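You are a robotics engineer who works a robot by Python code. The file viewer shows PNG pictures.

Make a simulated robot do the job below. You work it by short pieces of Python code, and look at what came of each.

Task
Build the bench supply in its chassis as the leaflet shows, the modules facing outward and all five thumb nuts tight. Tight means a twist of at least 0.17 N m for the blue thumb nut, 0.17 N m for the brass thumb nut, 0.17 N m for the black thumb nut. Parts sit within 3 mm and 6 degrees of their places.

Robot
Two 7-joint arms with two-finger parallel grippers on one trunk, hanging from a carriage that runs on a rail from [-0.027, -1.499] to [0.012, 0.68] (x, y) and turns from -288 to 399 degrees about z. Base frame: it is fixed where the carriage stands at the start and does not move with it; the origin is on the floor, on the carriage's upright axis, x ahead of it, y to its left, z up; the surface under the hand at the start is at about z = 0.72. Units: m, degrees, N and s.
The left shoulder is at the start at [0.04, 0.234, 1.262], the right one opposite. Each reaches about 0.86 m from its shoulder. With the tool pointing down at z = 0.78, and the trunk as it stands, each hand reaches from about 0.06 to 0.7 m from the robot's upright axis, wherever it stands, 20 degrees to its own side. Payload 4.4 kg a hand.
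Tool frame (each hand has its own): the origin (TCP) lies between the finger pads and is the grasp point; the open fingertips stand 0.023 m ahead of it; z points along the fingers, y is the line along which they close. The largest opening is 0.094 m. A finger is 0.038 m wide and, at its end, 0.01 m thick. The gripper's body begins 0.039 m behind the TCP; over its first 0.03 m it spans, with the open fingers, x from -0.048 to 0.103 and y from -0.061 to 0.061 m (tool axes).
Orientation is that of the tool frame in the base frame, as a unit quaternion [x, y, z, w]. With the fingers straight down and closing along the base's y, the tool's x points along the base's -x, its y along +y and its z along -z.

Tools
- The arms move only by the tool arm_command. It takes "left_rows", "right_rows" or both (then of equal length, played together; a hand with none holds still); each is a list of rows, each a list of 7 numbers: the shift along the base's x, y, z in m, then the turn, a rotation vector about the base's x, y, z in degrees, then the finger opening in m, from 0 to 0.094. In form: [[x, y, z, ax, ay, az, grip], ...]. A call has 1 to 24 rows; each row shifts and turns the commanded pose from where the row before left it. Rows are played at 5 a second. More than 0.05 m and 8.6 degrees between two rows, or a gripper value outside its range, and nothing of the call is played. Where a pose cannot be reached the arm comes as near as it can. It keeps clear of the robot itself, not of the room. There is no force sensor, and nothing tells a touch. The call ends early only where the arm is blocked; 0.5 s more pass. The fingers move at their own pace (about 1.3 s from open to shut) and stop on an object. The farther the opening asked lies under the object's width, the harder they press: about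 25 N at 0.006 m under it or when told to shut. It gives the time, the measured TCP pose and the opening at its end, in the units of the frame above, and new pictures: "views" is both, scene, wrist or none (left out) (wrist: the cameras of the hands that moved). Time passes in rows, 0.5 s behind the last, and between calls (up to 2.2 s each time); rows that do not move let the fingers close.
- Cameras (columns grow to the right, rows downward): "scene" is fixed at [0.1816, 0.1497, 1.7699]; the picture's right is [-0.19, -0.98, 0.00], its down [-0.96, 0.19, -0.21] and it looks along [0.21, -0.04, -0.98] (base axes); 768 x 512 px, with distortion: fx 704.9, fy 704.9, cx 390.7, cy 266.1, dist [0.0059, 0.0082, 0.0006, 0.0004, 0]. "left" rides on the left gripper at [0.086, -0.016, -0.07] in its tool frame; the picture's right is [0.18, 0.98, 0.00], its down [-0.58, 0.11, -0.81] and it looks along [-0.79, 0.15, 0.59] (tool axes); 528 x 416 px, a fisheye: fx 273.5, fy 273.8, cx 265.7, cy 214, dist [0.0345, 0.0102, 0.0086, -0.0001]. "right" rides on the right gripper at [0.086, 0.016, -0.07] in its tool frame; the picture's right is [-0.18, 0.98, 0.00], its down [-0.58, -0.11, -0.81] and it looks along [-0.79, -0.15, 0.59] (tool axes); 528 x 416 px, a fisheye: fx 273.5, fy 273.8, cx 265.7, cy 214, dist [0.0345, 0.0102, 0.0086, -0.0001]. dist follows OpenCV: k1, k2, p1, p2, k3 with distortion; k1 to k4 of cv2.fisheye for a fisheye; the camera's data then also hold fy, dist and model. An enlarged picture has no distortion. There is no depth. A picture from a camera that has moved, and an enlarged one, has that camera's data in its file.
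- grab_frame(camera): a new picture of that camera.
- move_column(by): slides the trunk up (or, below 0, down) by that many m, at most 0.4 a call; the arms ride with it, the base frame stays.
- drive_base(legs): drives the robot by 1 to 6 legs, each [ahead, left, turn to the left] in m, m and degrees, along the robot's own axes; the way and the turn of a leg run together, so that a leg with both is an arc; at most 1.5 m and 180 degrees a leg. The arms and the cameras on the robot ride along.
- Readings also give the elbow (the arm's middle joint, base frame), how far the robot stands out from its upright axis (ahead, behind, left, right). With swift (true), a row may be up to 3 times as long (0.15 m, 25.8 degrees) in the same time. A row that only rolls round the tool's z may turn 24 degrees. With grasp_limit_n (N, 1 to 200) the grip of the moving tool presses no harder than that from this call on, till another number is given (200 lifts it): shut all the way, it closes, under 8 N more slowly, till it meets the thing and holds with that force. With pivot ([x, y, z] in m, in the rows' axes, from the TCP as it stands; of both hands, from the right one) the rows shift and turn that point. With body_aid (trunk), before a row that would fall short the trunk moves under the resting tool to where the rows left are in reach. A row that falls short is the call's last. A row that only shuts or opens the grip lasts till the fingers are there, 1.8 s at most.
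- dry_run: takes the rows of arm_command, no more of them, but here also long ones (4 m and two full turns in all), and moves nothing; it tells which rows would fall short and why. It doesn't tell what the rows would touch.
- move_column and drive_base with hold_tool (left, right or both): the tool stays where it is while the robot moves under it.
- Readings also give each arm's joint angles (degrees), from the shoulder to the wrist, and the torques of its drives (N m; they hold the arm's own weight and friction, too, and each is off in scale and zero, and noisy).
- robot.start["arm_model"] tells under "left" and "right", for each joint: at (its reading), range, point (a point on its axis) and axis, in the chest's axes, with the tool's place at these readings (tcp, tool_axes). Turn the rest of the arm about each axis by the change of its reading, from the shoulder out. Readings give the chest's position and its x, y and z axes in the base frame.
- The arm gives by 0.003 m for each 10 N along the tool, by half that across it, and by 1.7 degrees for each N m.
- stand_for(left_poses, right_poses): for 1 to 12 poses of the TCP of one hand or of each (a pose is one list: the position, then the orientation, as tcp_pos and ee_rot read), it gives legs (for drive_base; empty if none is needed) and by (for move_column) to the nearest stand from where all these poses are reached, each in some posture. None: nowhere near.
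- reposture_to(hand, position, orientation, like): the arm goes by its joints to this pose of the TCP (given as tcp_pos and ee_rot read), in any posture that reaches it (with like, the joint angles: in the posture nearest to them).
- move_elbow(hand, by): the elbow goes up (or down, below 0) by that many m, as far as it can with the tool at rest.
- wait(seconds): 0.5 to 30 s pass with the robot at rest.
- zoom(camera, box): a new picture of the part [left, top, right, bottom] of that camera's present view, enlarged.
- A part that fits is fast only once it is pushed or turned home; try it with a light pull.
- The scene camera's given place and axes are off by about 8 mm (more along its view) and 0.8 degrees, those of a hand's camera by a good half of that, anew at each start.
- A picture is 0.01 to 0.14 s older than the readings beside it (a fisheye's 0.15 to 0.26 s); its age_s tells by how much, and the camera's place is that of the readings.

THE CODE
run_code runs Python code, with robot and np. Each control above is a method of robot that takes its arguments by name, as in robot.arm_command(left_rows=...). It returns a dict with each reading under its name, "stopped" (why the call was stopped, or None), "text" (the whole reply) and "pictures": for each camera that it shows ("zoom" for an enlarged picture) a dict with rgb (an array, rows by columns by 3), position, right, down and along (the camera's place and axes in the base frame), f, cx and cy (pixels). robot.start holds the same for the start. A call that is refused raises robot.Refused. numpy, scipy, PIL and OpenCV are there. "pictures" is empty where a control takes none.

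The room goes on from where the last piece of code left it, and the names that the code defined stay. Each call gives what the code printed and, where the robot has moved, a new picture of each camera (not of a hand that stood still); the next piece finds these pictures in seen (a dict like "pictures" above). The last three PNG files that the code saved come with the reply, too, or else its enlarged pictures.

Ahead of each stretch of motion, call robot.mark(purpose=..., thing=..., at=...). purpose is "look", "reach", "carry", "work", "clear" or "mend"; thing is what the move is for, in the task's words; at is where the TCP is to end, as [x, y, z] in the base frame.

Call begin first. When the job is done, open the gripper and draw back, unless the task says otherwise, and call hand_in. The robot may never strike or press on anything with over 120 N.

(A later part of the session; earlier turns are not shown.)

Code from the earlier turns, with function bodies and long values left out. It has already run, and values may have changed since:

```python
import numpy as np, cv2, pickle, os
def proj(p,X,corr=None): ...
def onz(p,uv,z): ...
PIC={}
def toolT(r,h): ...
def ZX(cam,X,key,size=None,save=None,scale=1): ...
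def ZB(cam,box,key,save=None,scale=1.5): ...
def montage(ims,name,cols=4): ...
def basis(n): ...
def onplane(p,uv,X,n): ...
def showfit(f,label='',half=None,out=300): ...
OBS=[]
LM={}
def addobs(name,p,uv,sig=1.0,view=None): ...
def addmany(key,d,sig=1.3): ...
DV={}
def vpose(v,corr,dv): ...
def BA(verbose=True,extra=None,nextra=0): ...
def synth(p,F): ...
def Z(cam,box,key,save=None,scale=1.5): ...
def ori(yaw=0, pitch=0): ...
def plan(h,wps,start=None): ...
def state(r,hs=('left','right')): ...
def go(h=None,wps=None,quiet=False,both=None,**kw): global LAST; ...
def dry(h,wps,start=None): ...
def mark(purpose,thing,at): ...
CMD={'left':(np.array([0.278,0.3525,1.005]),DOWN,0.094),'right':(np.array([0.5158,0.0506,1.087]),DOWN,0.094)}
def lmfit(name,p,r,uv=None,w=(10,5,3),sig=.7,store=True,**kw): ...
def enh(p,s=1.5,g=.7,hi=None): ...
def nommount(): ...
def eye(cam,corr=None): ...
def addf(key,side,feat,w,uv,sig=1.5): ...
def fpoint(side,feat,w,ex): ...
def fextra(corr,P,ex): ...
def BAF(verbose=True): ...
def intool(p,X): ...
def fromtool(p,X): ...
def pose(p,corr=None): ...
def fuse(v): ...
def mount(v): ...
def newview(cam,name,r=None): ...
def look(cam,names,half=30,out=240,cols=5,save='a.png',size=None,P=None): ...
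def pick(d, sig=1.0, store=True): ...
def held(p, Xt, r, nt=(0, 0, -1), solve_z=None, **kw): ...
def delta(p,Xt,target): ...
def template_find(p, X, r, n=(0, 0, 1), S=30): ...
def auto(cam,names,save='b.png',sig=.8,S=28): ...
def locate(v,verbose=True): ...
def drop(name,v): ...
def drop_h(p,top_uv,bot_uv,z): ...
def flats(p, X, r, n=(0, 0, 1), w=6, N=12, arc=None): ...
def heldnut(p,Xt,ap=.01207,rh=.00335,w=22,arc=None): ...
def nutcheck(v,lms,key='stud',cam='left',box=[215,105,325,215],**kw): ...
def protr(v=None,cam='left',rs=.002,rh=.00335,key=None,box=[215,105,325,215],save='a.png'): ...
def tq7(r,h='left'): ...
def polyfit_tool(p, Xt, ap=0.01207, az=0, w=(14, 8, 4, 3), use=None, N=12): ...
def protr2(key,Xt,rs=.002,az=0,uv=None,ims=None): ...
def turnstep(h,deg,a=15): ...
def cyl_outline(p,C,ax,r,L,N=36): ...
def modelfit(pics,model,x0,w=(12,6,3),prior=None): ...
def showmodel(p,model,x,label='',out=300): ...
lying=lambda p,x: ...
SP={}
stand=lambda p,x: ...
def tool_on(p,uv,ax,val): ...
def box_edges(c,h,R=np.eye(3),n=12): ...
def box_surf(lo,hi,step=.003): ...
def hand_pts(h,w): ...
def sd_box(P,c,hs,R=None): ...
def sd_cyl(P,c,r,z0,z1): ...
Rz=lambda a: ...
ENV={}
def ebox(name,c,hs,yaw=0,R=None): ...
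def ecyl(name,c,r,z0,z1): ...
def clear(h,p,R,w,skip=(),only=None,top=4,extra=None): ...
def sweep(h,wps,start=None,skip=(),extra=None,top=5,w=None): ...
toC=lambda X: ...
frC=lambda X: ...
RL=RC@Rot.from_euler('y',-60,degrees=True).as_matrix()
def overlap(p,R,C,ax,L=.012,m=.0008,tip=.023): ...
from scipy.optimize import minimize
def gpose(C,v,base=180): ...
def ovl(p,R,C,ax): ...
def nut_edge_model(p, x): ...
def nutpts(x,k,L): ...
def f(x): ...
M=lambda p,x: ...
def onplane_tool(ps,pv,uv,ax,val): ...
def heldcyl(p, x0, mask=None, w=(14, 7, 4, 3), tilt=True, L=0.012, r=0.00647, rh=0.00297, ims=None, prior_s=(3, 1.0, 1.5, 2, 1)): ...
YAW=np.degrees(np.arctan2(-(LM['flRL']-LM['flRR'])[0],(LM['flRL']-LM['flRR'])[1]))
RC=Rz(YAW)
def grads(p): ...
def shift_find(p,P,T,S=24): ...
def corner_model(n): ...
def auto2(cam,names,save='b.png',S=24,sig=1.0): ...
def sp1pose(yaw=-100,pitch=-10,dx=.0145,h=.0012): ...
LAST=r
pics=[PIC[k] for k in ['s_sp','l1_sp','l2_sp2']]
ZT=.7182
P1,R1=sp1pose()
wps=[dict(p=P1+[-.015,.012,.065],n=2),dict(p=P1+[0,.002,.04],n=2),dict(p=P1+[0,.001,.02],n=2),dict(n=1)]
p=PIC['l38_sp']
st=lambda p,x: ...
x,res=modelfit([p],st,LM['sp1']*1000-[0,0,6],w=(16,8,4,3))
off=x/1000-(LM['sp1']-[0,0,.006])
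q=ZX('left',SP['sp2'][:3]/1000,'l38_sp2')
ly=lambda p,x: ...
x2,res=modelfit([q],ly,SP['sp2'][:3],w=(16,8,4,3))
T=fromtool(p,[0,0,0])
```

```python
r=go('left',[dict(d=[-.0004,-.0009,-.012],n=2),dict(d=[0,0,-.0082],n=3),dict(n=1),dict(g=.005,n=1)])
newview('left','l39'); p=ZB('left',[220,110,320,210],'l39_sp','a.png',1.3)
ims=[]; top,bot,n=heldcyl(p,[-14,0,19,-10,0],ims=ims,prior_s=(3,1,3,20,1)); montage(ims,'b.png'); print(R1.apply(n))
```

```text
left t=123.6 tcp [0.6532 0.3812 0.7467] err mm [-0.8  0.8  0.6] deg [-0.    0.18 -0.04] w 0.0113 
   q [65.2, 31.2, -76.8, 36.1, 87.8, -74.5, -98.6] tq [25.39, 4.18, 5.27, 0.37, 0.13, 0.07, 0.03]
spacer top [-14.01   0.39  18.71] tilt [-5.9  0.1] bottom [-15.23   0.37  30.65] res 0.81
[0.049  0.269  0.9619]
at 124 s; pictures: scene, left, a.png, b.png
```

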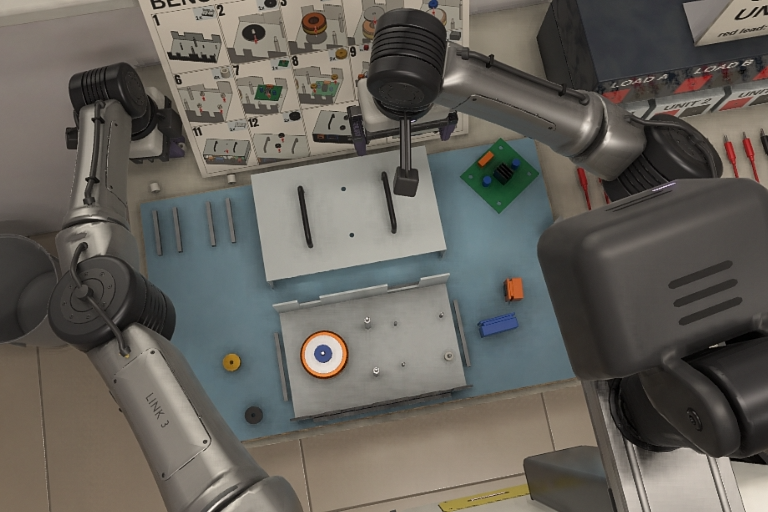

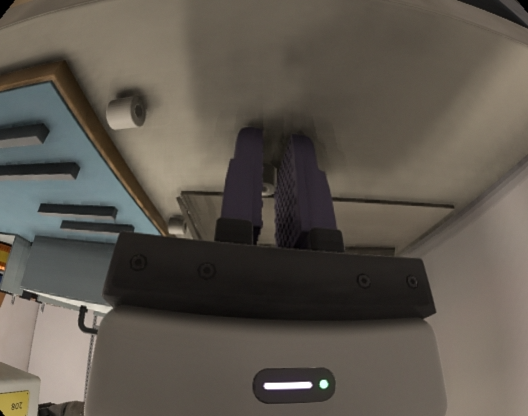

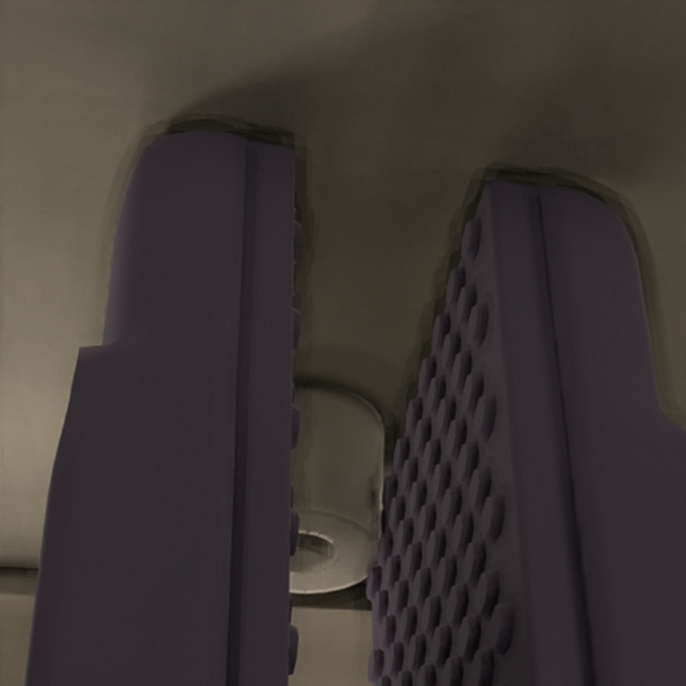

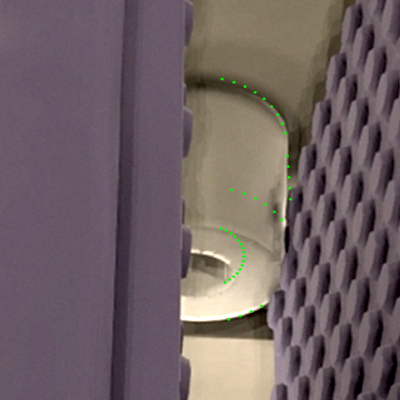

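```python
ims=[]; top,bot,n=heldcyl(p,[-15.5,0,19,10,0],ims=ims,prior_s=(3,1,3,4,1)); print(R1.apply(n))
del ENV['sp1']
Rp=ori(-30,-10); Pp=LM['s_rr']-Rp.apply(bot); print(clear('left',Pp-[0,0,.024],Rp,.021,skip=['s_rr']))
wps=[dict(d=[0,.003,.012],n=2),dict(d=[-.015,.012,.035],n=2),dict(p=[.58,.385,.845],n=2),dict(p=[.50,.32,.872],R=ori(-85,-10),n=3),dict(p=Pp+[.03,.04,.088],R=ori(-38,-10),n=7),dict(p=Pp+[0,0,.07],R=Rp,n=2),dict(p=Pp+[0,0,.022],n=3),dict(p=Pp+[0,0,.008],n=2),dict(n=1)]
ld=box_surf(bot-[.007,.007,.012],bot+[.007,.007,.001])
sweep('left',wps,w=.013,extra=ld,skip=['table']); rows,_=plan('left',wps); print(np.abs(rows).max(0),robot.dry_run(left_rows=rows)['text'])
mark('carry','spacer',Pp-[0,0,.024])
r=go('left',wps); newview('left','l40'); p=ZB('left',[220,110,320,210],'l40_sp','a.png',1.3)
top,bot,n=heldcyl(p,np.r_[top*1000,10,0],ims=ims,prior_s=(2,1,2,4,1)); montage(ims,'b.png')
```

```text
spacer top [-15.7   -0.18  18.58] tilt [ 8.8 -2.1] bottom [-13.86   0.24  30.43] res 0.47
[-0.0314  0.0266  0.9992]
[(2.7, 'finger', 'floor'), (5.4, 'finger', 'mat'), (7.0, 'finger', 'wood'), (9.5, 'cam', 'front')]
[(4.6, 'body', 'leaflet', 0), (6.9, 'load', 's_rr', 22), (14.9, 'finger', 's_rr', 22), (16.4, 'load', 'leaffoot', 0), (19.8, 'finger', 'leaffoot', 0)] rows 24
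[0.0295 0.0349 0.0259 0.     0.     6.7143 0.005 ] every row is in reach
left t=128.8 tcp [0.2933 0.0354 0.7942] err mm [-0.9 -0.5  0.2] deg [-0.01  0.14 -0.03] w 0.0113 
   q [51.9, 26.3, -91.2, 131.2, 42.6, -95.2, 71.3] tq [14.92, 0.36, 6.57, 3.63, -0.14, 0.05, 0.07]
spacer top [-15.88   0.09  18.59] tilt [9.7 0.7] bottom [-13.86  -0.06  30.42] res 0.14
at 129 s; pictures: scene, left, a.png, b.png
```

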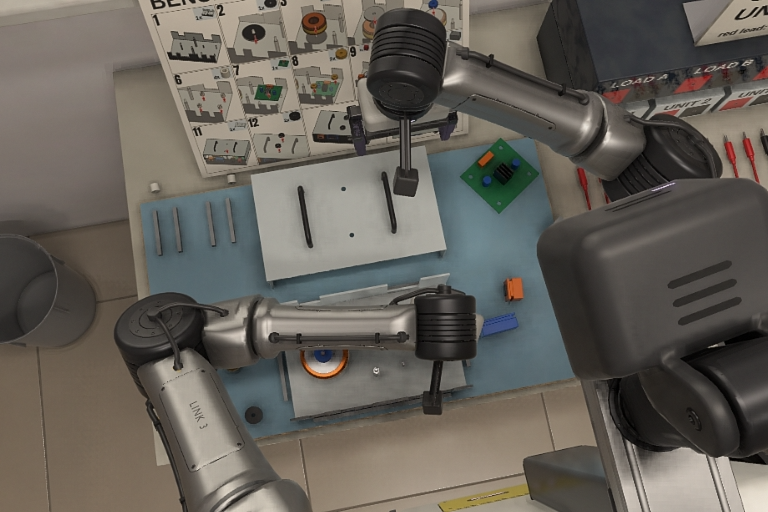

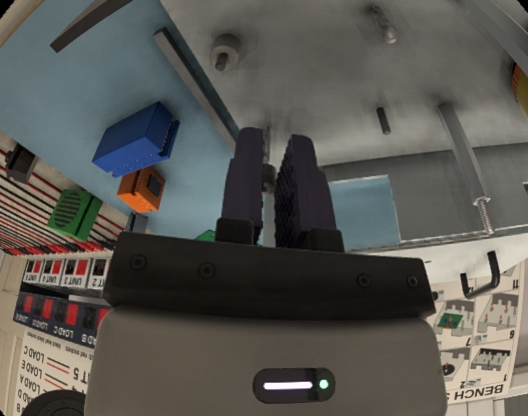

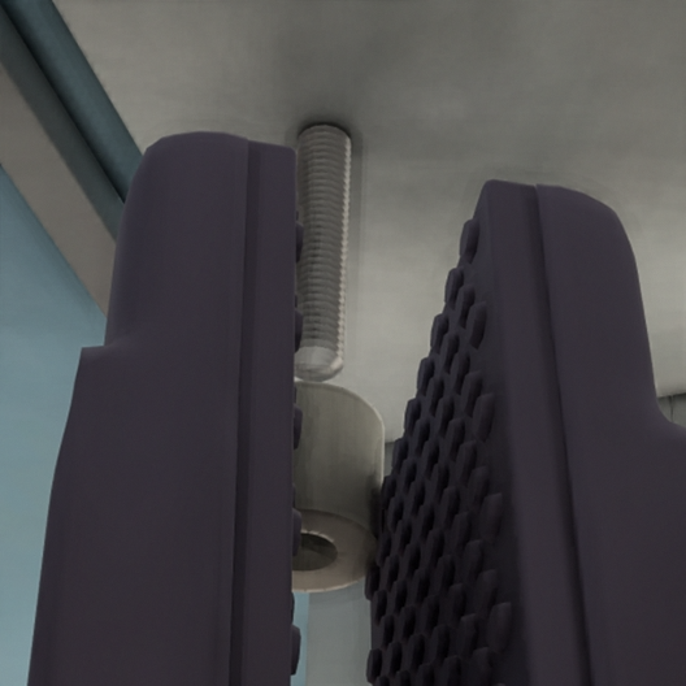

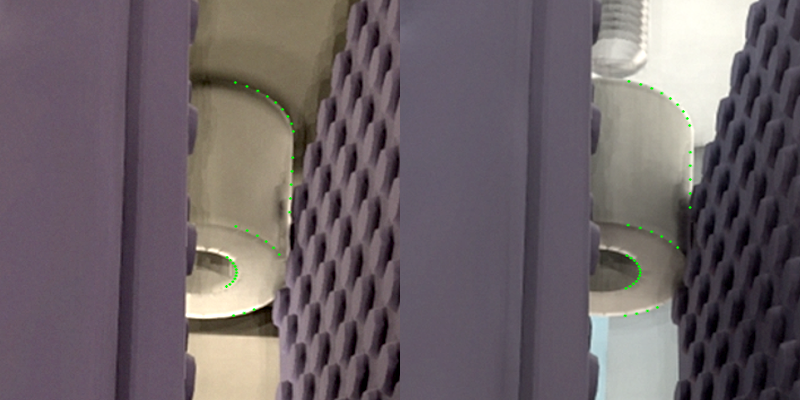

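```python
ims=auto2('left',['s_fr','s_rl','post1','gnLi','gyRi'],'b.png')
print(toC(LM['s_rr']),toC(LM['s_fl']),toC(LM['s_rl']),toC(LM['s_fr']))
SRR=frC([.0299,-.1077,.0256]); SFL=frC([-.0299,-.0400,.0256])
print('stud px',proj(p,SRR),proj(p,SRR-[0,0,.0256]))
d=SRR-fromtool(p,bot); print('d',d,'track',fromtool(p,[0,0,0])-CMD['left'][0])
```

```text
dropped gyRi 8.0
locate l40 [ 0.0425  0.301  -1.5993] [ 0.024  -0.0522  0.1277] res [3.3 1.  0.3 1.1]
[ 0.0299 -0.1081  0.0257] [-0.0299 -0.0404  0.0258] [ 0.03   -0.0403  0.019 ] [-0.03   -0.1079  0.0191]
stud px [[318.0495 366.2671]] [[326.5929 139.4263]]
d [ 0.0006  0.0009 -0.0066] track [-0.0003 -0.0002 -0.0014]
at 129 s; pictures: b.png
```

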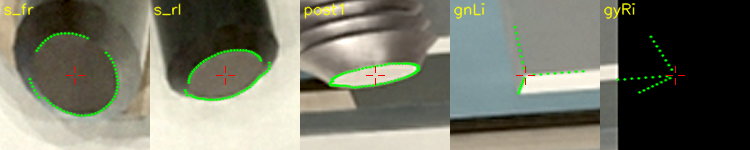

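```python
r=go('left',[dict(d=[.0005,.0007,-.003],n=1),dict(d=[0,0,-.008],n=4),dict(d=[0,0,-.019],n=4),dict(n=1)])
newview('left','l41'); p=ZB('left',[220,110,320,210],'l41_sp','a.png',1.0)
heldcyl(p,np.r_[top*1000,10,0],prior_s=(2,1,2,4,1))
ebox('table',[.48,-.1385,ZT-.02],[.30,.60,.02],YAW); c1=np.array([.5728,.4388,0])+RC@[-.196,-.309,0]
ebox('wood',c1+[0,0,.7285-.01],[.196,.309,.01],YAW); ebox('mat',c1+[0,0,.7301-.01],[.194,.307,.01],YAW); ZM=.7301
C2=SP['sp2'][:3]/1000
for pt in (50,54,58):
    P2,R2=gpose(C2,[SP['sp2'][3],0,pt,0.5,4.2]); print(pt,clear('left',P2,R2,.021,skip=['sp2']),ovl(P2,R2,C2,[1,0,0]),(C2-P2)@R2.as_matrix())
P2,R2=gpose(C2,[SP['sp2'][3],0,54,0.5,4.2])
wps=[dict(g=.021,n=1),dict(d=[0,0,.03],n=1),dict(d=[0,0,.07],n=2),dict(p=[.34,.13,.885],R=ori(-60,0),a=8.3),dict(p=[.47,.33,.885],R=ori(-130,25),a=8.3),dict(p=P2+[-.015,0,.075],R=R2,a=8.3),dict(p=P2+[0,0,.022],n=3),dict(n=1)]
sweep('left',wps,skip=['s_rr','floor','mat','wood']); rows,_=plan('left',wps); print(len(rows),np.abs(rows).max(0))
dry('left',wps[1:-1]+[dict(p=P2)])
```

```text
left t=131.0 tcp [0.2943 0.036  0.764 ] err mm [-0.4 -0.6  0. ] deg [-0.01  0.14 -0.03] w 0.0113 
   q [49.5, 26.9, -93.1, 127.8, 39.0, -91.7, 69.5] tq [14.59, 1.56, 6.23, 3.79, -0.12, 0.27, 0.0]
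spacer top [-16.23   0.15  19.03] tilt [11.  -0.4] bottom [-13.95   0.22  30.81] res 0.24
50 [(1.9, 'finger', 'table'), (4.8, 'body', 'railb1'), (5.3, 'body', 'railb0'), (5.7, 'finger', 'mat')] 7.219917012448132 [-0.0161 -0.      0.0209]
54 [(-0.3, 'body', 'railb1'), (1.9, 'finger', 'table'), (2.0, 'body', 'railb0'), (4.1, 'finger', 'mat')] 7.518672199170124 [-0.0159 -0.      0.0211]
58 [(-2.0, 'body', 'railb1'), (1.1, 'body', 'railb0'), (1.9, 'finger', 'table'), (2.5, 'body', 'mat')] 7.966804979253112 [-0.0157 -0.      0.0214]
[(11.3, 'cam', 'front', 0), (12.4, 'finger', 'sp2', 26), (15.6, 'finger', 's_fr', 0), (18.8, 'finger', 'table', 0), (21.7, 'body', 'railb1', 26)] rows 28
28 [0.0144 0.0234 0.035  2.9446 3.7753 7.6476 0.021 ]
every row is in reach
at 131 s; pictures: scene, left, a.png
```

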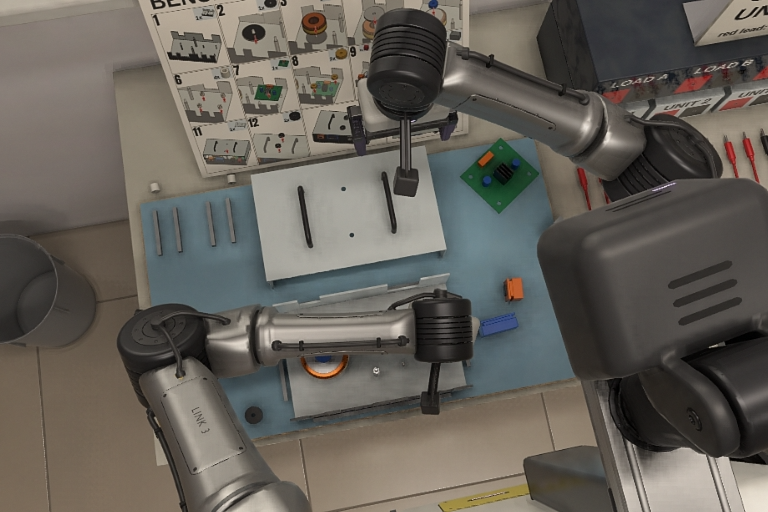

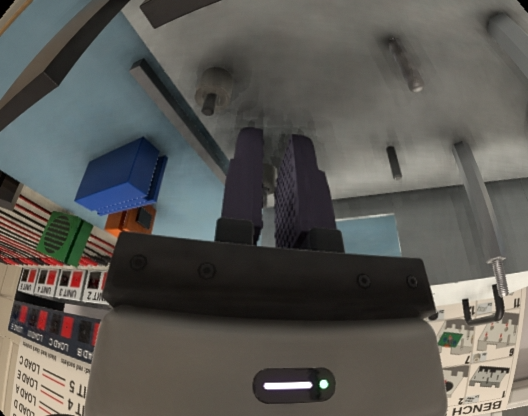

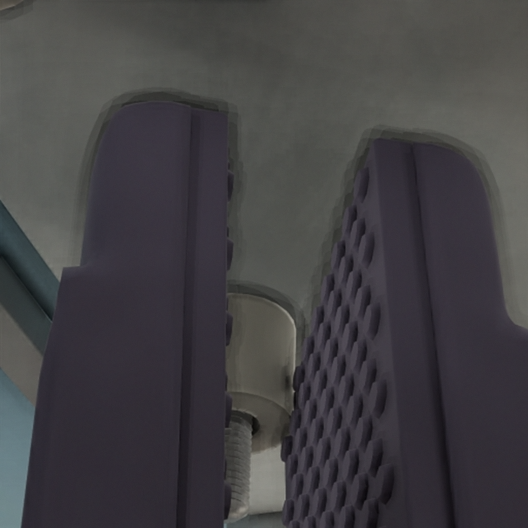

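```python
P2,R2=gpose(C2,[SP['sp2'][3],0,51,0.5,4.2])
wps=[dict(g=.021,n=1),dict(d=[0,0,.03],n=1),dict(d=[0,.005,.07],n=2),dict(p=[.30,.15,.88],R=ori(-58,0),a=8.3),dict(p=[.46,.35,.875],R=ori(-130,25),a=8.3),dict(p=P2+[-.015,0,.065],R=R2,a=8.3),dict(p=P2+[0,0,.018],n=3),dict(n=1)]
sweep('left',wps,skip=['s_rr','floor','mat','wood'])
mark('reach','spacer',P2)
r=go('left',wps); print(r['left_elbow']); newview('left','l42'); p=ZB('left',[205,100,335,230],'l42_sp','a.png',1.6)
```

```text
[(8.7, 'finger', 'sp2', 27), (11.3, 'cam', 'front', 0), (15.6, 'finger', 's_fr', 0), (18.8, 'finger', 'table', 0), (21.6, 'body', 'railb1', 27)] rows 29
left t=137.8 tcp [0.5871 0.4101 0.7667] err mm [ 0.3 -1.8 -1.2] deg [-0.13  0.27 -0.2 ] w 0.0214 
   q [67.4, 60.4, -104.1, 93.1, 8.4, -35.3, -87.3] tq [18.71, 6.36, 8.24, 0.3, -0.38, -0.04, 0.01]
[0.2313, 0.5447, 1.0523]
at 138 s; pictures: scene, left, a.png
```

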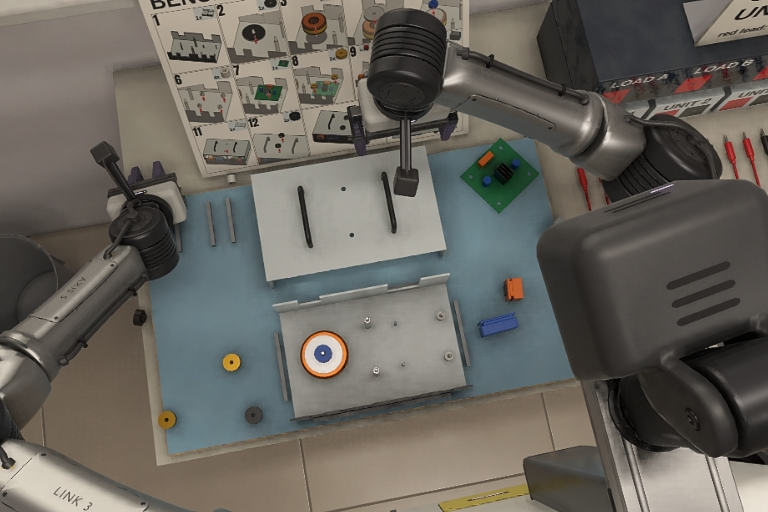

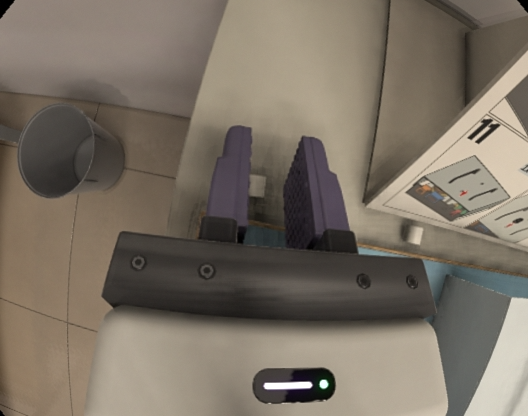

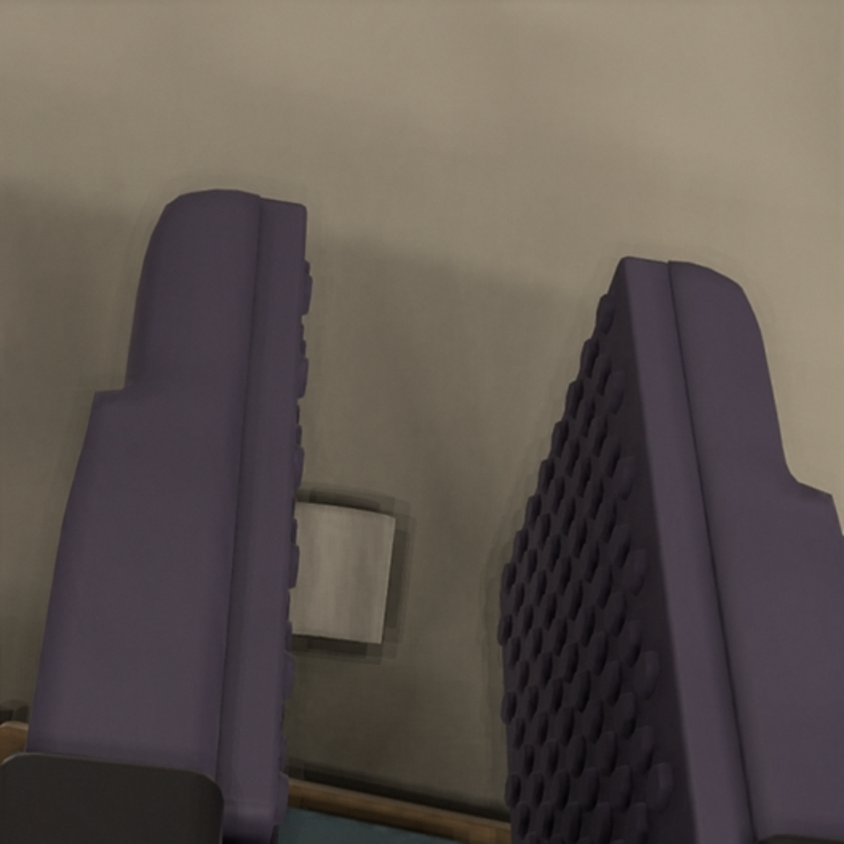

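```python
look('left',['lfBL','lfBLi','lf1112','lidRL','lfNut'],half=40,cols=5)
print(proj(PIC['l42_sp'],[C2+[.006,-.0065,0],C2+[-.006,-.0065,0]]))
```

```text
[[410.3264 531.3332]
 [386.2361 652.2872]]
at 138 s; pictures: a.png
```

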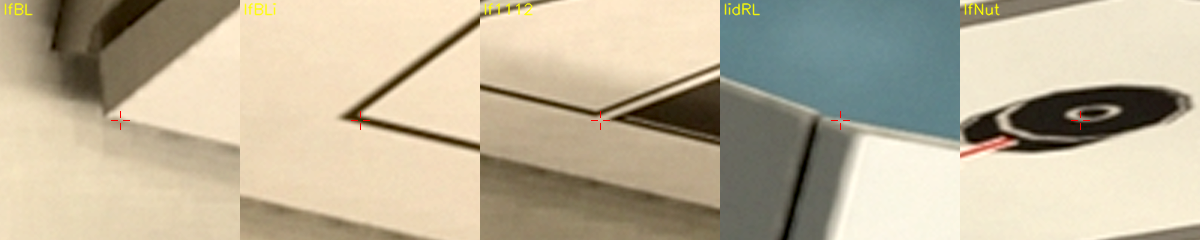

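```python
pick({'lfBL':(107,116),'lfBLi':(349,117),'lf1112':(604,117),'lidRL':(857,128),'lfNut':(1093,112)},1.2)
sd=BAF(); p=PIC['l42_sp']; print(DV['l42'])
a=np.radians(SP['sp2'][3]); ax=np.array([np.cos(a),np.sin(a),0]); sdn=np.array([ax[1],-ax[0],0])
E=onz(p,[(396,517),(382,643)],C2[2]); print('spacer centre seen',E.mean(0)-sdn*.0065,C2)
T=fromtool(p,[0,0,0]); d=P2+(E.mean(0)-sdn*.0065-C2)-T; print('to go',d,'track',T-CMD['left'][0])
assert np.abs(d[:2]).max()<.004
r=go('left',[dict(d=[d[0],d[1],-.009],n=2),dict(d=[0,0,d[2]+.009],n=3),dict(n=1),dict(g=.005,n=1)])
newview('left','l43'); p=ZB('left',[220,110,320,210],'l43_sp','a.png',1.3)
```

```text
scene mm [1.8248 2.0537 7.7157] deg [0.2237 1.1447 0.1946] sd [1.53 1.69 0.83] [0.09 0.09 0.04]
left mm [-1.7912  1.1996 -6.2247] deg [-0.2603 -0.0003 -0.0832] sd [0.12 0.28 0.31] [0.05 0.04 0.03]
right mm [-0.3152  2.9637  7.2077] deg [0.1259 0.0377 0.124 ] sd [0.24 0.33 0.34] [0.1  0.09 0.06]
rms 0.6078620960725994 bad [('s_fr', 's0', np.float64(2.2)), ('matRL', 'l1', np.float64(1.8)), ('barLi', 'l0', np.float64(1.7)), ('s_fr', 'l40', np.float64(1.6)), ('lidFL', 's0', np.float64(1.4)), ('lfBLi', 'l0', np.float64(1.3))] ex [ 0.0002  0.0001 -0.0001  0.0004  0.0009 -0.0001  0.0023 -0.0006 -0.0074]
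[-0.     -0.0005 -0.0002  0.     -0.0001  0.0005]
spacer centre seen [0.5932 0.413  0.7243] [0.5929 0.4124 0.7243]
to go [ 0.0001  0.0031 -0.0174] track [ 0.0002 -0.0025 -0.0006]
left t=139.7 tcp [0.5863 0.4158 0.7501] err mm [-0.5  0.7 -0.5] deg [-0.02  0.02 -0.15] w 0.0113 
   q [64.7, 59.5, -103.1, 90.5, 5.2, -33.6, -85.0] tq [18.78, 6.17, 8.06, 0.02, -0.37, -0.02, 0.09]
at 140 s; pictures: scene, left, a.png
```

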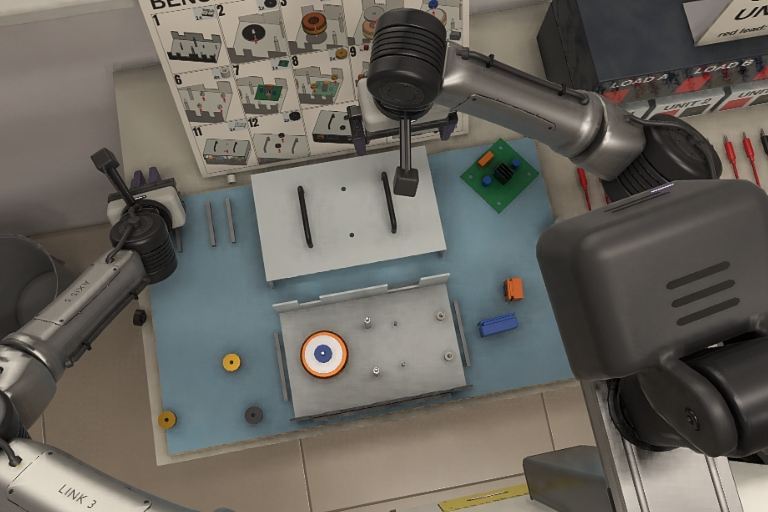

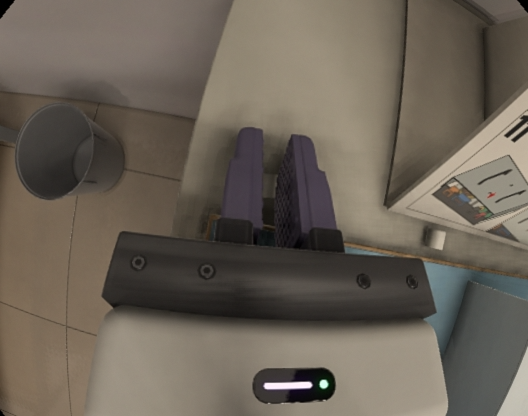

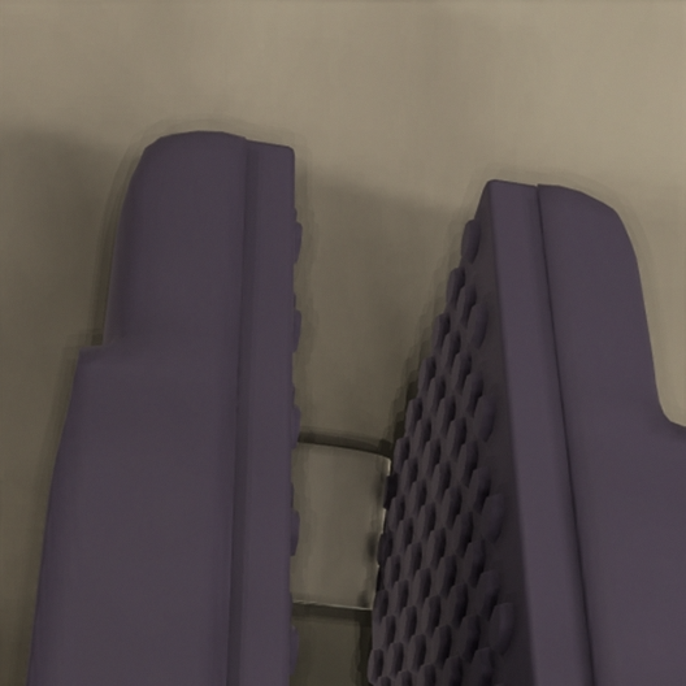

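```python
del ENV['sp2']
def tool_ray_pt(p,uv,ax,val): return tool_on(p,[uv],ax,val)[0]
A=tool_on(p,[(389,457),(372,608)],1,.0062); print('contact line in tool',A,np.linalg.norm(A[0]-A[1]))
cT=np.array([-.016,0,.021]); Rd=ori(-95,-8); SD=np.array([.45,.36,ZM+.0085+.0012]); Pd=SD-Rd.apply(cT)
ld=box_surf(cT-.009,cT+.009)
wps=[dict(d=[0,0,.015],n=2),dict(d=[-.012,0,.025],n=1),dict(p=Pd+[.02,.01,.045],R=ori(-107,1),a=8.3),dict(p=Pd+[0,0,.015],R=Rd,n=2),dict(p=Pd,n=3),dict(n=1),dict(g=.021,n=1),dict(n=1)]
sweep('left',wps,w=.021); rows,_=plan('left',wps); print(len(rows),robot.dry_run(left_rows=rows)['text'])
mark('carry','spacer',Pd)
r=go('left',wps); newview('left','l44'); p=ZB('left',[215,115,325,225],'l44_sp','a.png',1.3)
```

```text
contact line in tool [[-0.0096  0.0062  0.0242]
 [-0.0169  0.0062  0.0145]] 0.012123930755834707
[(1.9, 'finger', 'mat', 17), (3.5, 'finger', 'wood', 17), (6.2, 'finger', 'table', 0), (7.9, 'finger', 'railb0', 16), (8.0, 'body', 'railb1', 0)] rows 21
21 every row is in reach
left t=144.4 tcp [0.453  0.379  0.7582] err mm [ 1.4  0.3 -0.2] deg [ 0.13  0.04 -0.2 ] w 0.0203 
   q [68.0, 65.0, -98.4, 100.1, 82.2, -60.0, -59.4] tq [16.82, 5.85, 8.44, 0.69, 0.11, 0.18, 0.06]
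at 144 s; pictures: scene, left, a.png
```

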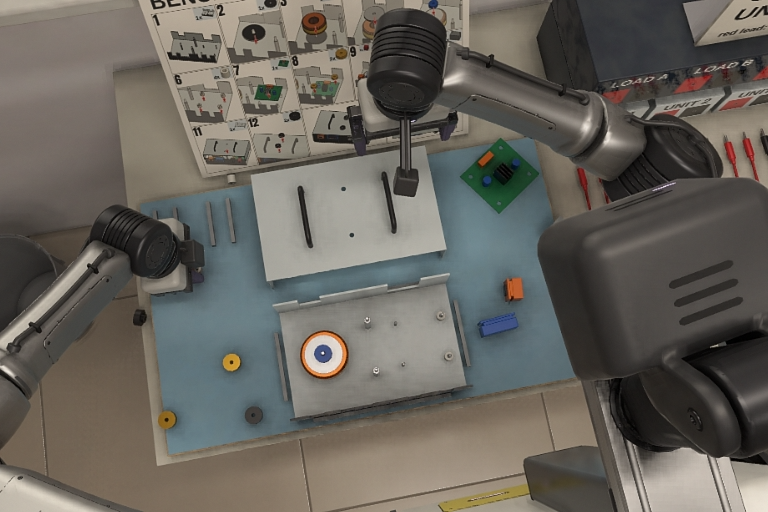

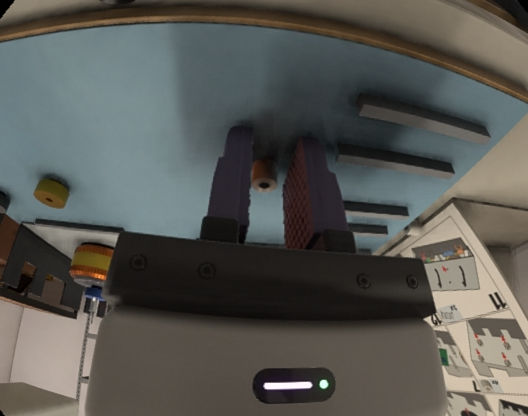

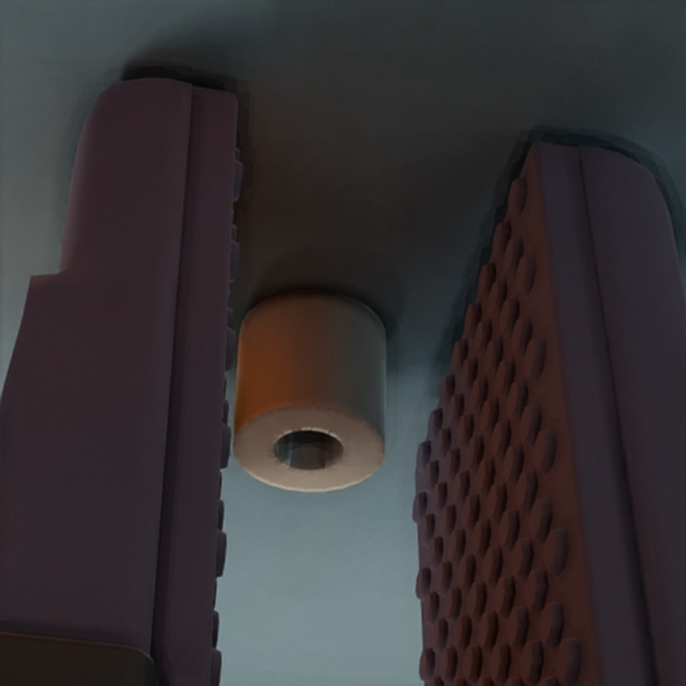

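```python
x,res=modelfit([p],st,onz(p,(309,450),ZM+.012)*1000-[0,0,6],w=(10,6,3)); print(x,res); Cs=x/1000
T=fromtool(p,[0,0,0]); trk=T-CMD['left'][0]; print('track',trk)
Rg=ori(-95,0); Pg=Cs-Rg.apply([0.001,0,.021])-trk*.7; print(Pg)
assert abs(Cs[2]-ZM-.006)<.002
r=go('left',[dict(p=Pg,R=Rg,n=3),dict(n=1),dict(g=.005,n=1)])
newview('left','l45'); p=ZB('left',[220,110,320,210],'l45_sp',None,1.3)
ims=[]; top,bot,n=heldcyl(p,[1,0,15,0,0],ims=ims,w=(24,12,6,3),prior_s=(3,1,3,1,1))
assert .0105<LAST['left_width']<.0135
SRL=frC([.03,-.0402,.019]); Pp=SRL-Rg.apply(bot); print(clear('left',Pp-[0,0,.0175],Rg,.021,skip=['s_rl']))
wps=[dict(d=[0,0,.015],n=1),dict(p=[.435,.335,.82],n=2),dict(p=[.40,.28,.862],n=2),dict(p=Pp+[.01,.025,.088],n=5),dict(p=Pp+[0,0,.07],n=2),dict(p=Pp+[0,0,.022],n=3),dict(p=Pp+[0,0,.008],n=2),dict(n=1)]
ld=box_surf(bot-[.007,.007,.012],bot+[.007,.007,.001]); sweep('left',wps,w=.013,extra=ld,skip=['mat','wood'])
mark('carry','spacer',Pp-[0,0,.0175])
r=go('left',wps); newview('left','l46'); p=ZB('left',[220,100,320,200],'l46_sp','a.png',1.3)
top,bot,n=heldcyl(p,np.r_[top*1000,0,0],ims=ims,prior_s=(2,1,2,1,1)); montage(ims,'b.png')
```

```text
[451.3808 365.3171 737.4742] 0.30639743634854044
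track [ 0.0013 -0.      0.0004]
[0.4504 0.3643 0.7582]
left t=146.2 tcp [0.4521 0.3646 0.7574] err mm [ 1.7  0.3 -0.8] deg [ 0.23 -0.25 -0.19] w 0.0115 
   q [69.1, 62.3, -100.0, 103.4, 72.1, -64.9, -49.1] tq [16.71, 4.96, 7.87, 0.56, 0.02, 0.06, 0.04]
spacer top [ 1.26  0.09 14.37] tilt [-0.3  0.1] bottom [ 1.19  0.08 26.37] res 0.16
[(4.2, 'finger', 'floor'), (4.4, 'body', 'rear'), (6.4, 'finger', 'mat'), (8.0, 'finger', 'wood')]
[(7.7, 'load', 's_rl', 16), (11.7, 'finger', 's_rl', 16), (13.0, 'finger', 'railb0', 0), (16.1, 'finger', 'rail1', 0), (16.8, 'finger', 'post1', 16)] rows 18
left t=150.0 tcp [0.3117 0.0934 0.784 ] err mm [-0.2  0.  -2. ] deg [-0.16  0.01 -0.03] w 0.0115 
   q [66.8, 33.3, -103.6, 128.6, 58.0, -82.6, 4.8] tq [17.37, 2.42, 6.82, 2.47, -0.04, 0.1, 0.04]
spacer top [ 1.14  0.13 14.52] tilt [-0.1  0.1] bottom [ 1.11  0.1  26.52] res 0.24
at 150 s; pictures: scene, left, a.png, b.png
```

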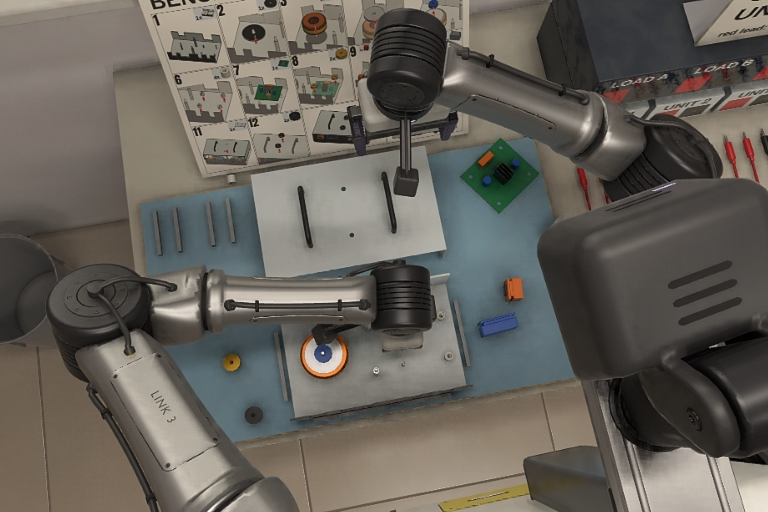

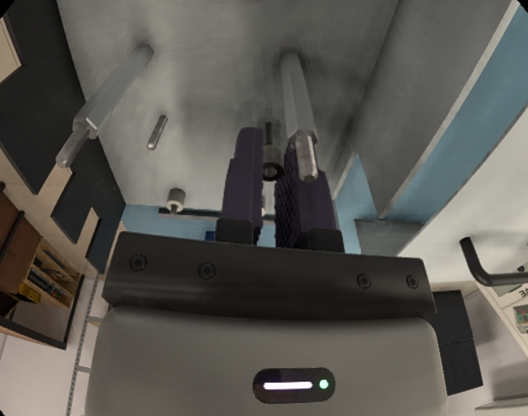

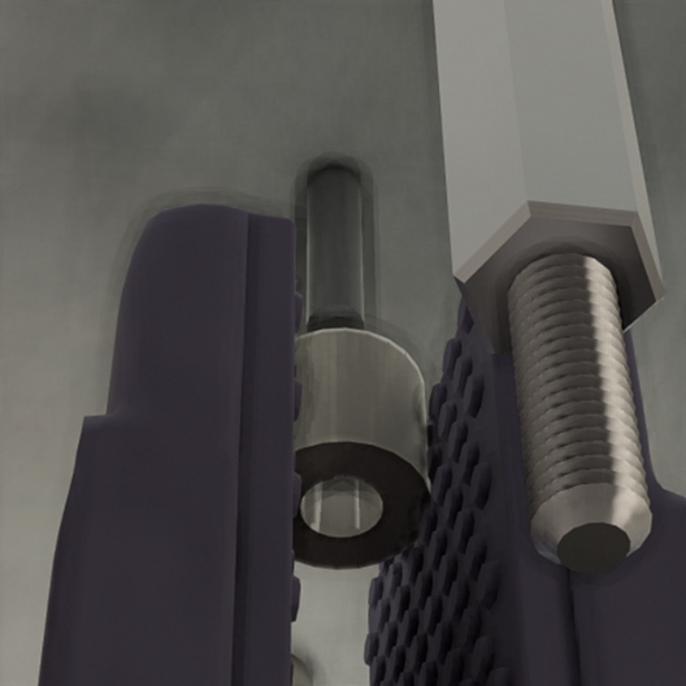

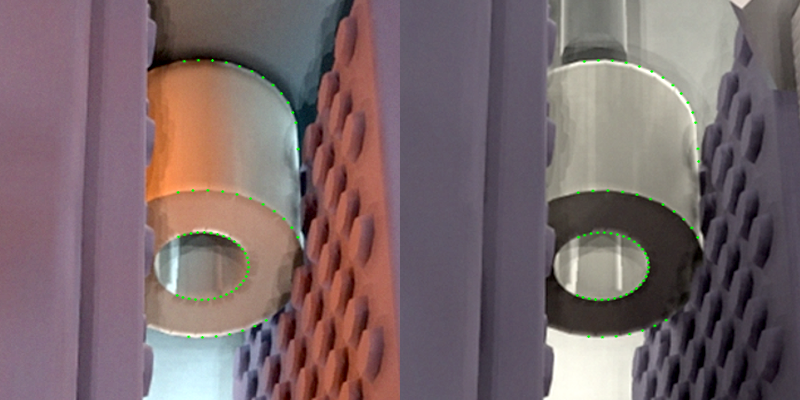

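```python
drop('s_fr','l40')
ims=auto2('left',['post1','post2','s_fr','flFR','rdRi','gnRi'],'b.png',S=40)
print('pin base px',proj(p,SRL-[0,0,.019]))
d=SRL-fromtool(p,bot); print('d',d,'track',fromtool(p,[0,0,0])-CMD['left'][0])
```

```text
dropped s_fr 32.9
dropped post2 14.1
dropped gnRi 14.0
locate l46 [ 0.3527 -1.3663  0.0866] [ 0.0158 -0.0083 -0.0074] res [0.6 4.6 9.8]
pin base px [[334.2866 178.1067]]
d [-0.0004  0.0012 -0.0064] track [ 0.0003 -0.0011 -0.0014]
at 150 s; pictures: b.png
```

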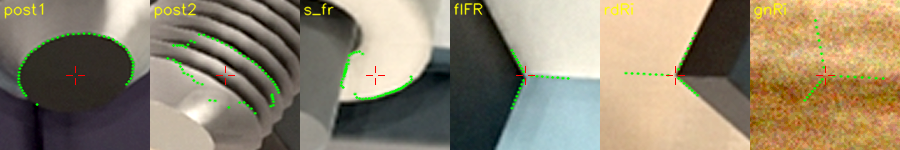

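```python
OBS[:]=[o for o in OBS if not(o[1]=='l46' and o[0]!='post1')]
look('left',['post2','s_fr','flFR','rdRi','s_fl'],half=40,cols=5)
```

```text
at 150 s; pictures: a.png
```

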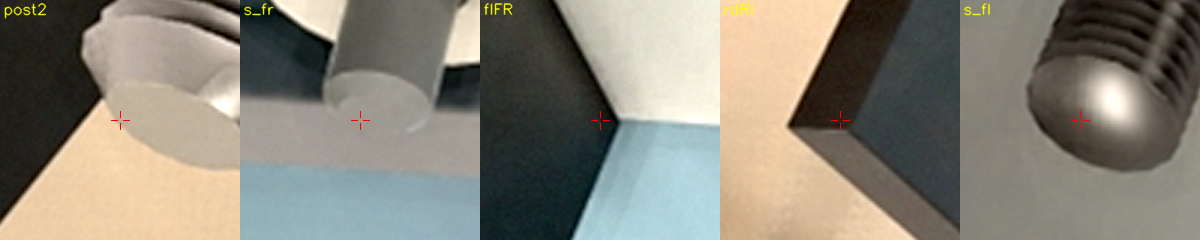

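```python
pick({'post2':(178,125),'s_fr':(378,111),'flFR':(618,120),'rdRi':(847,129)},1.3); pick({'s_fl':(1102,122)},2.5)
locate('l46'); print('pin base px',proj(p,SRL-[0,0,.019]),'post1',proj(p,LM['post1']))
d=SRL-fromtool(p,bot); print('d',d,'track',fromtool(p,[0,0,0])-CMD['left'][0])
```

```text
locate l46 [ 0.0411 -0.5344  0.8525] [-0.0065 -0.0018  0.0224] res [0.7 0.8 1.3 0.6 3.5 0.3]
pin base px [[336.3329 180.6016]] post1 [[594.5674 551.2678]]
d [-0.0001  0.0004 -0.0072] track [ 0.     -0.0003 -0.0006]
at 150 s; pictures: none, as the robot has not moved
```

```python
r=go('left',[dict(d=[-.0001,.0004,-.004],n=1),dict(d=[0,0,-.007],n=3),dict(d=[0,0,-.0132],n=3),dict(n=1)])
newview('left','l47'); p=ZB('left',[220,110,320,210],'l47_sp','a.png',1.0)
print(LM['lfBL'],LM['lfBLi'],LM['lfX'],LM['lf1112'],LM['lidRL'],LM['lidFL'],LM['matRL'])
nrm=RL[:,2]; print('leaflet plane offsets',[round(1000*float((LM[k]-LM['lfBL'])@nrm),2) for k in('lfBLi','lfX','lf1112','lfNut','lfBRi')])
ebox('leaflet',LM['lfBL']+RL@[.16,-.21,-.002],[.16,.21,.002],R=RL)
lidc=(LM['lidRL']+LM['lidFL'])/2+RC@[0,-.1285,0]; ebox('lid',[lidc[0],lidc[1],.7597],[.080,.1285,.030],YAW)
x,res=modelfit([PIC[k] for k in ['s_sp','l9_sp3','l1_disc']],lying,SP['sp3'],w=(4,3)); SP['sp3']=x; C3=x[:3]/1000; print(x)
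only=['leaflet','lid','wood','mat','rail0','rail1','table']; SOL={}
for yaw in (-1,-4,-7,-10):
    def cost(x):
        p,R=gpose(C3,[yaw,*x]); c=clear('left',p,R,.019,only=only,top=1)[0][0]
        return -c+3*max(0,5-ovl(p,R,C3,[1,0,0]))
    s=min((minimize(cost,x0,method='Nelder-Mead',options=dict(maxfev=200,initial_simplex=np.array([x0]+[np.array(x0)+np.eye(4)[i]*[3,3,1.5,1][i] for i in range(4)]))) for x0 in ([5,50,-1,3.6],[9,53,0,3.8])),key=lambda s:s.fun)
    p,R=gpose(C3,[yaw,*s.x]); SOL[yaw]=s.x; print(yaw,s.x.round(1),round(ovl(p,R,C3,[1,0,0]),1),clear('left',p,R,.019,only=only,top=6))
```

```text
left t=151.9 tcp [0.3119 0.0936 0.7628] err mm [ 0.1 -0.2  1. ] deg [-0.16  0.01  0.06] w 0.0115 
   q [64.7, 33.0, -104.9, 126.2, 55.4, -80.8, 3.8] tq [16.49, 1.9, 6.6, 3.08, -0.02, 0.14, 0.08]
[0.595  0.3391 0.7239] [0.5983 0.3299 0.7301] [0.6398 0.2494 0.8059] [0.5967 0.2504 0.7306] [0.5598 0.2584 0.7903] [0.4002 0.2615 0.7901] [0.5724 0.439  0.7287]
leaflet plane offsets [0.06, 0.71, 0.36, 0.4, -0.42]
[583.6041 295.7857 724.5529  -0.6909   6.4801  12.0343]
-1 [13.4 51.8  0.8  3.2] 5.2 [(-1.2, 'body', 'lid'), (-1.2, 'finger', 'table'), (-0.9, 'finger', 'mat'), (-0.6, 'finger', 'leaflet'), (-0.1, 'finger', 'wood'), (1.4, 'body', 'rail0')]
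-4 [ 9.8 49.1 -1.9  3.3] 5.3 [(-0.2, 'body', 'lid'), (-0.2, 'finger', 'leaflet'), (-0.2, 'finger', 'table'), (0.3, 'finger', 'mat'), (0.4, 'finger', 'wood'), (5.3, 'body', 'rail0')]
-7 [ 7.5 53.1 -0.6  3.1] 5.2 [(0.8, 'body', 'lid'), (0.8, 'body', 'rail0'), (0.8, 'finger', 'table'), (1.0, 'finger', 'mat'), (1.1, 'finger', 'leaflet'), (1.2, 'finger', 'wood')]
-10 [ 4.9 53.1 -1.1  3.1] 5.1 [(1.3, 'body', 'rail0'), (1.3, 'finger', 'leaflet'), (1.3, 'finger', 'mat'), (1.4, 'finger', 'wood'), (1.7, 'body', 'lid'), (1.7, 'finger', 'table')]
at 152 s; pictures: scene, left, a.png
```

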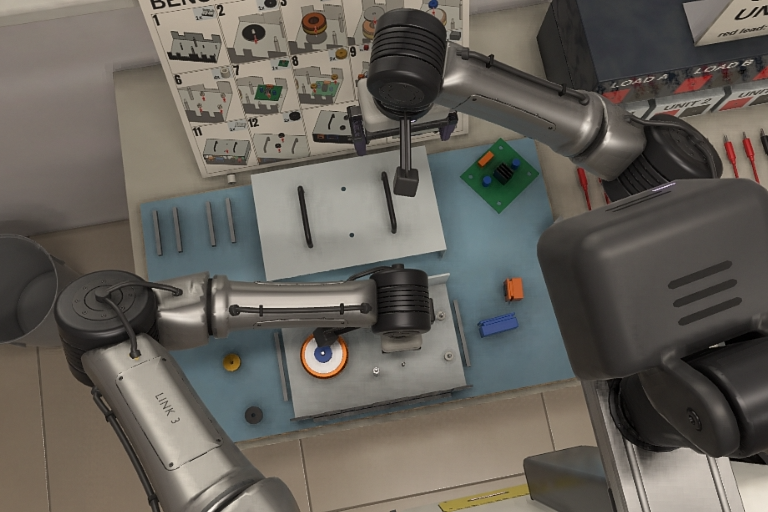

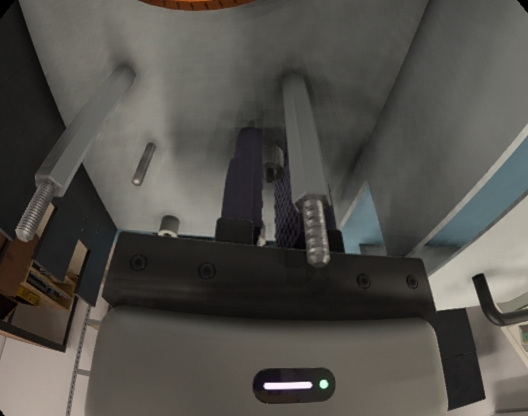

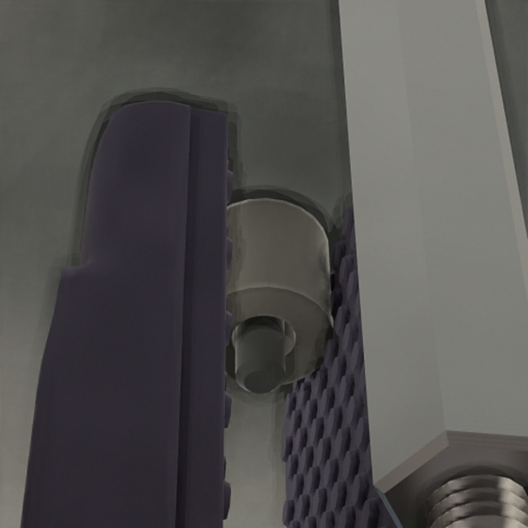

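```python
P3,R3=gpose(C3,[-10,4.9,53,-1.0,3.5]); print(clear('left',P3,R3,.019,only=only,top=6),ovl(P3,R3,C3,[1,0,0]),(C3-P3)@R3.as_matrix())
wps=[dict(g=.0195,n=1),dict(d=[0,0,.03],n=1),dict(d=[0,0,.065],n=2),dict(p=[.36,.20,.875],R=ori(-115,8),a=8.3),dict(p=[.50,.325,.87],R=ori(-168,40),a=8.3),dict(p=P3+[-.012,.018,.065],R=R3,a=8.3),dict(p=P3+[0,.006,.03],n=2),dict(p=P3+[0,.002,.015],n=3),dict(n=2)]
sweep('left',wps,skip=['s_rl','floor','rear'],top=7); rows,_=plan('left',wps); print(len(rows)); dry('left',wps[1:-1]+[dict(p=P3)])
mark('reach','spacer',P3)
r=go('left',wps); print(r['left_elbow']); newview('left','l48'); p=ZB('left',[205,110,335,240],'l48_sp','b.png',1.5)
look('left',['lfBL','lfBLi','lf1112','lidRL','lfNut'],half=40,cols=5)
```

```text
[(0.9, 'finger', 'leaflet'), (1.0, 'body', 'rail0'), (1.1, 'finger', 'mat'), (1.1, 'finger', 'wood'), (1.2, 'finger', 'table'), (1.6, 'body', 'lid')] 6.024896265560166 [-0.0156 -0.      0.0227]
[(4.0, 'body', 'lid', 23), (6.7, 'finger', 'sp3', 23), (7.7, 'finger', 'mat', 0), (8.4, 'finger', 'leaflet', 23), (9.1, 'body', 'post1b', 0), (9.3, 'finger', 'wood', 0), (11.5, 'body', 'post1', 0)] rows 26
26
every row is in reach
left t=158.2 tcp [0.5763 0.3017 0.7658] err mm [1.3 0.2 0.3] deg [ 0.1  -0.07  0.05] w 0.0195 
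   q [69.7, 55.0, -109.5, 99.0, -3.3, -31.7, -78.5] tq [18.76, 3.94, 8.4, 0.58, -0.44, 0.01, 0.03]
[0.259, 0.523, 1.0483]
at 158 s; pictures: scene, left, b.png, a.png
```

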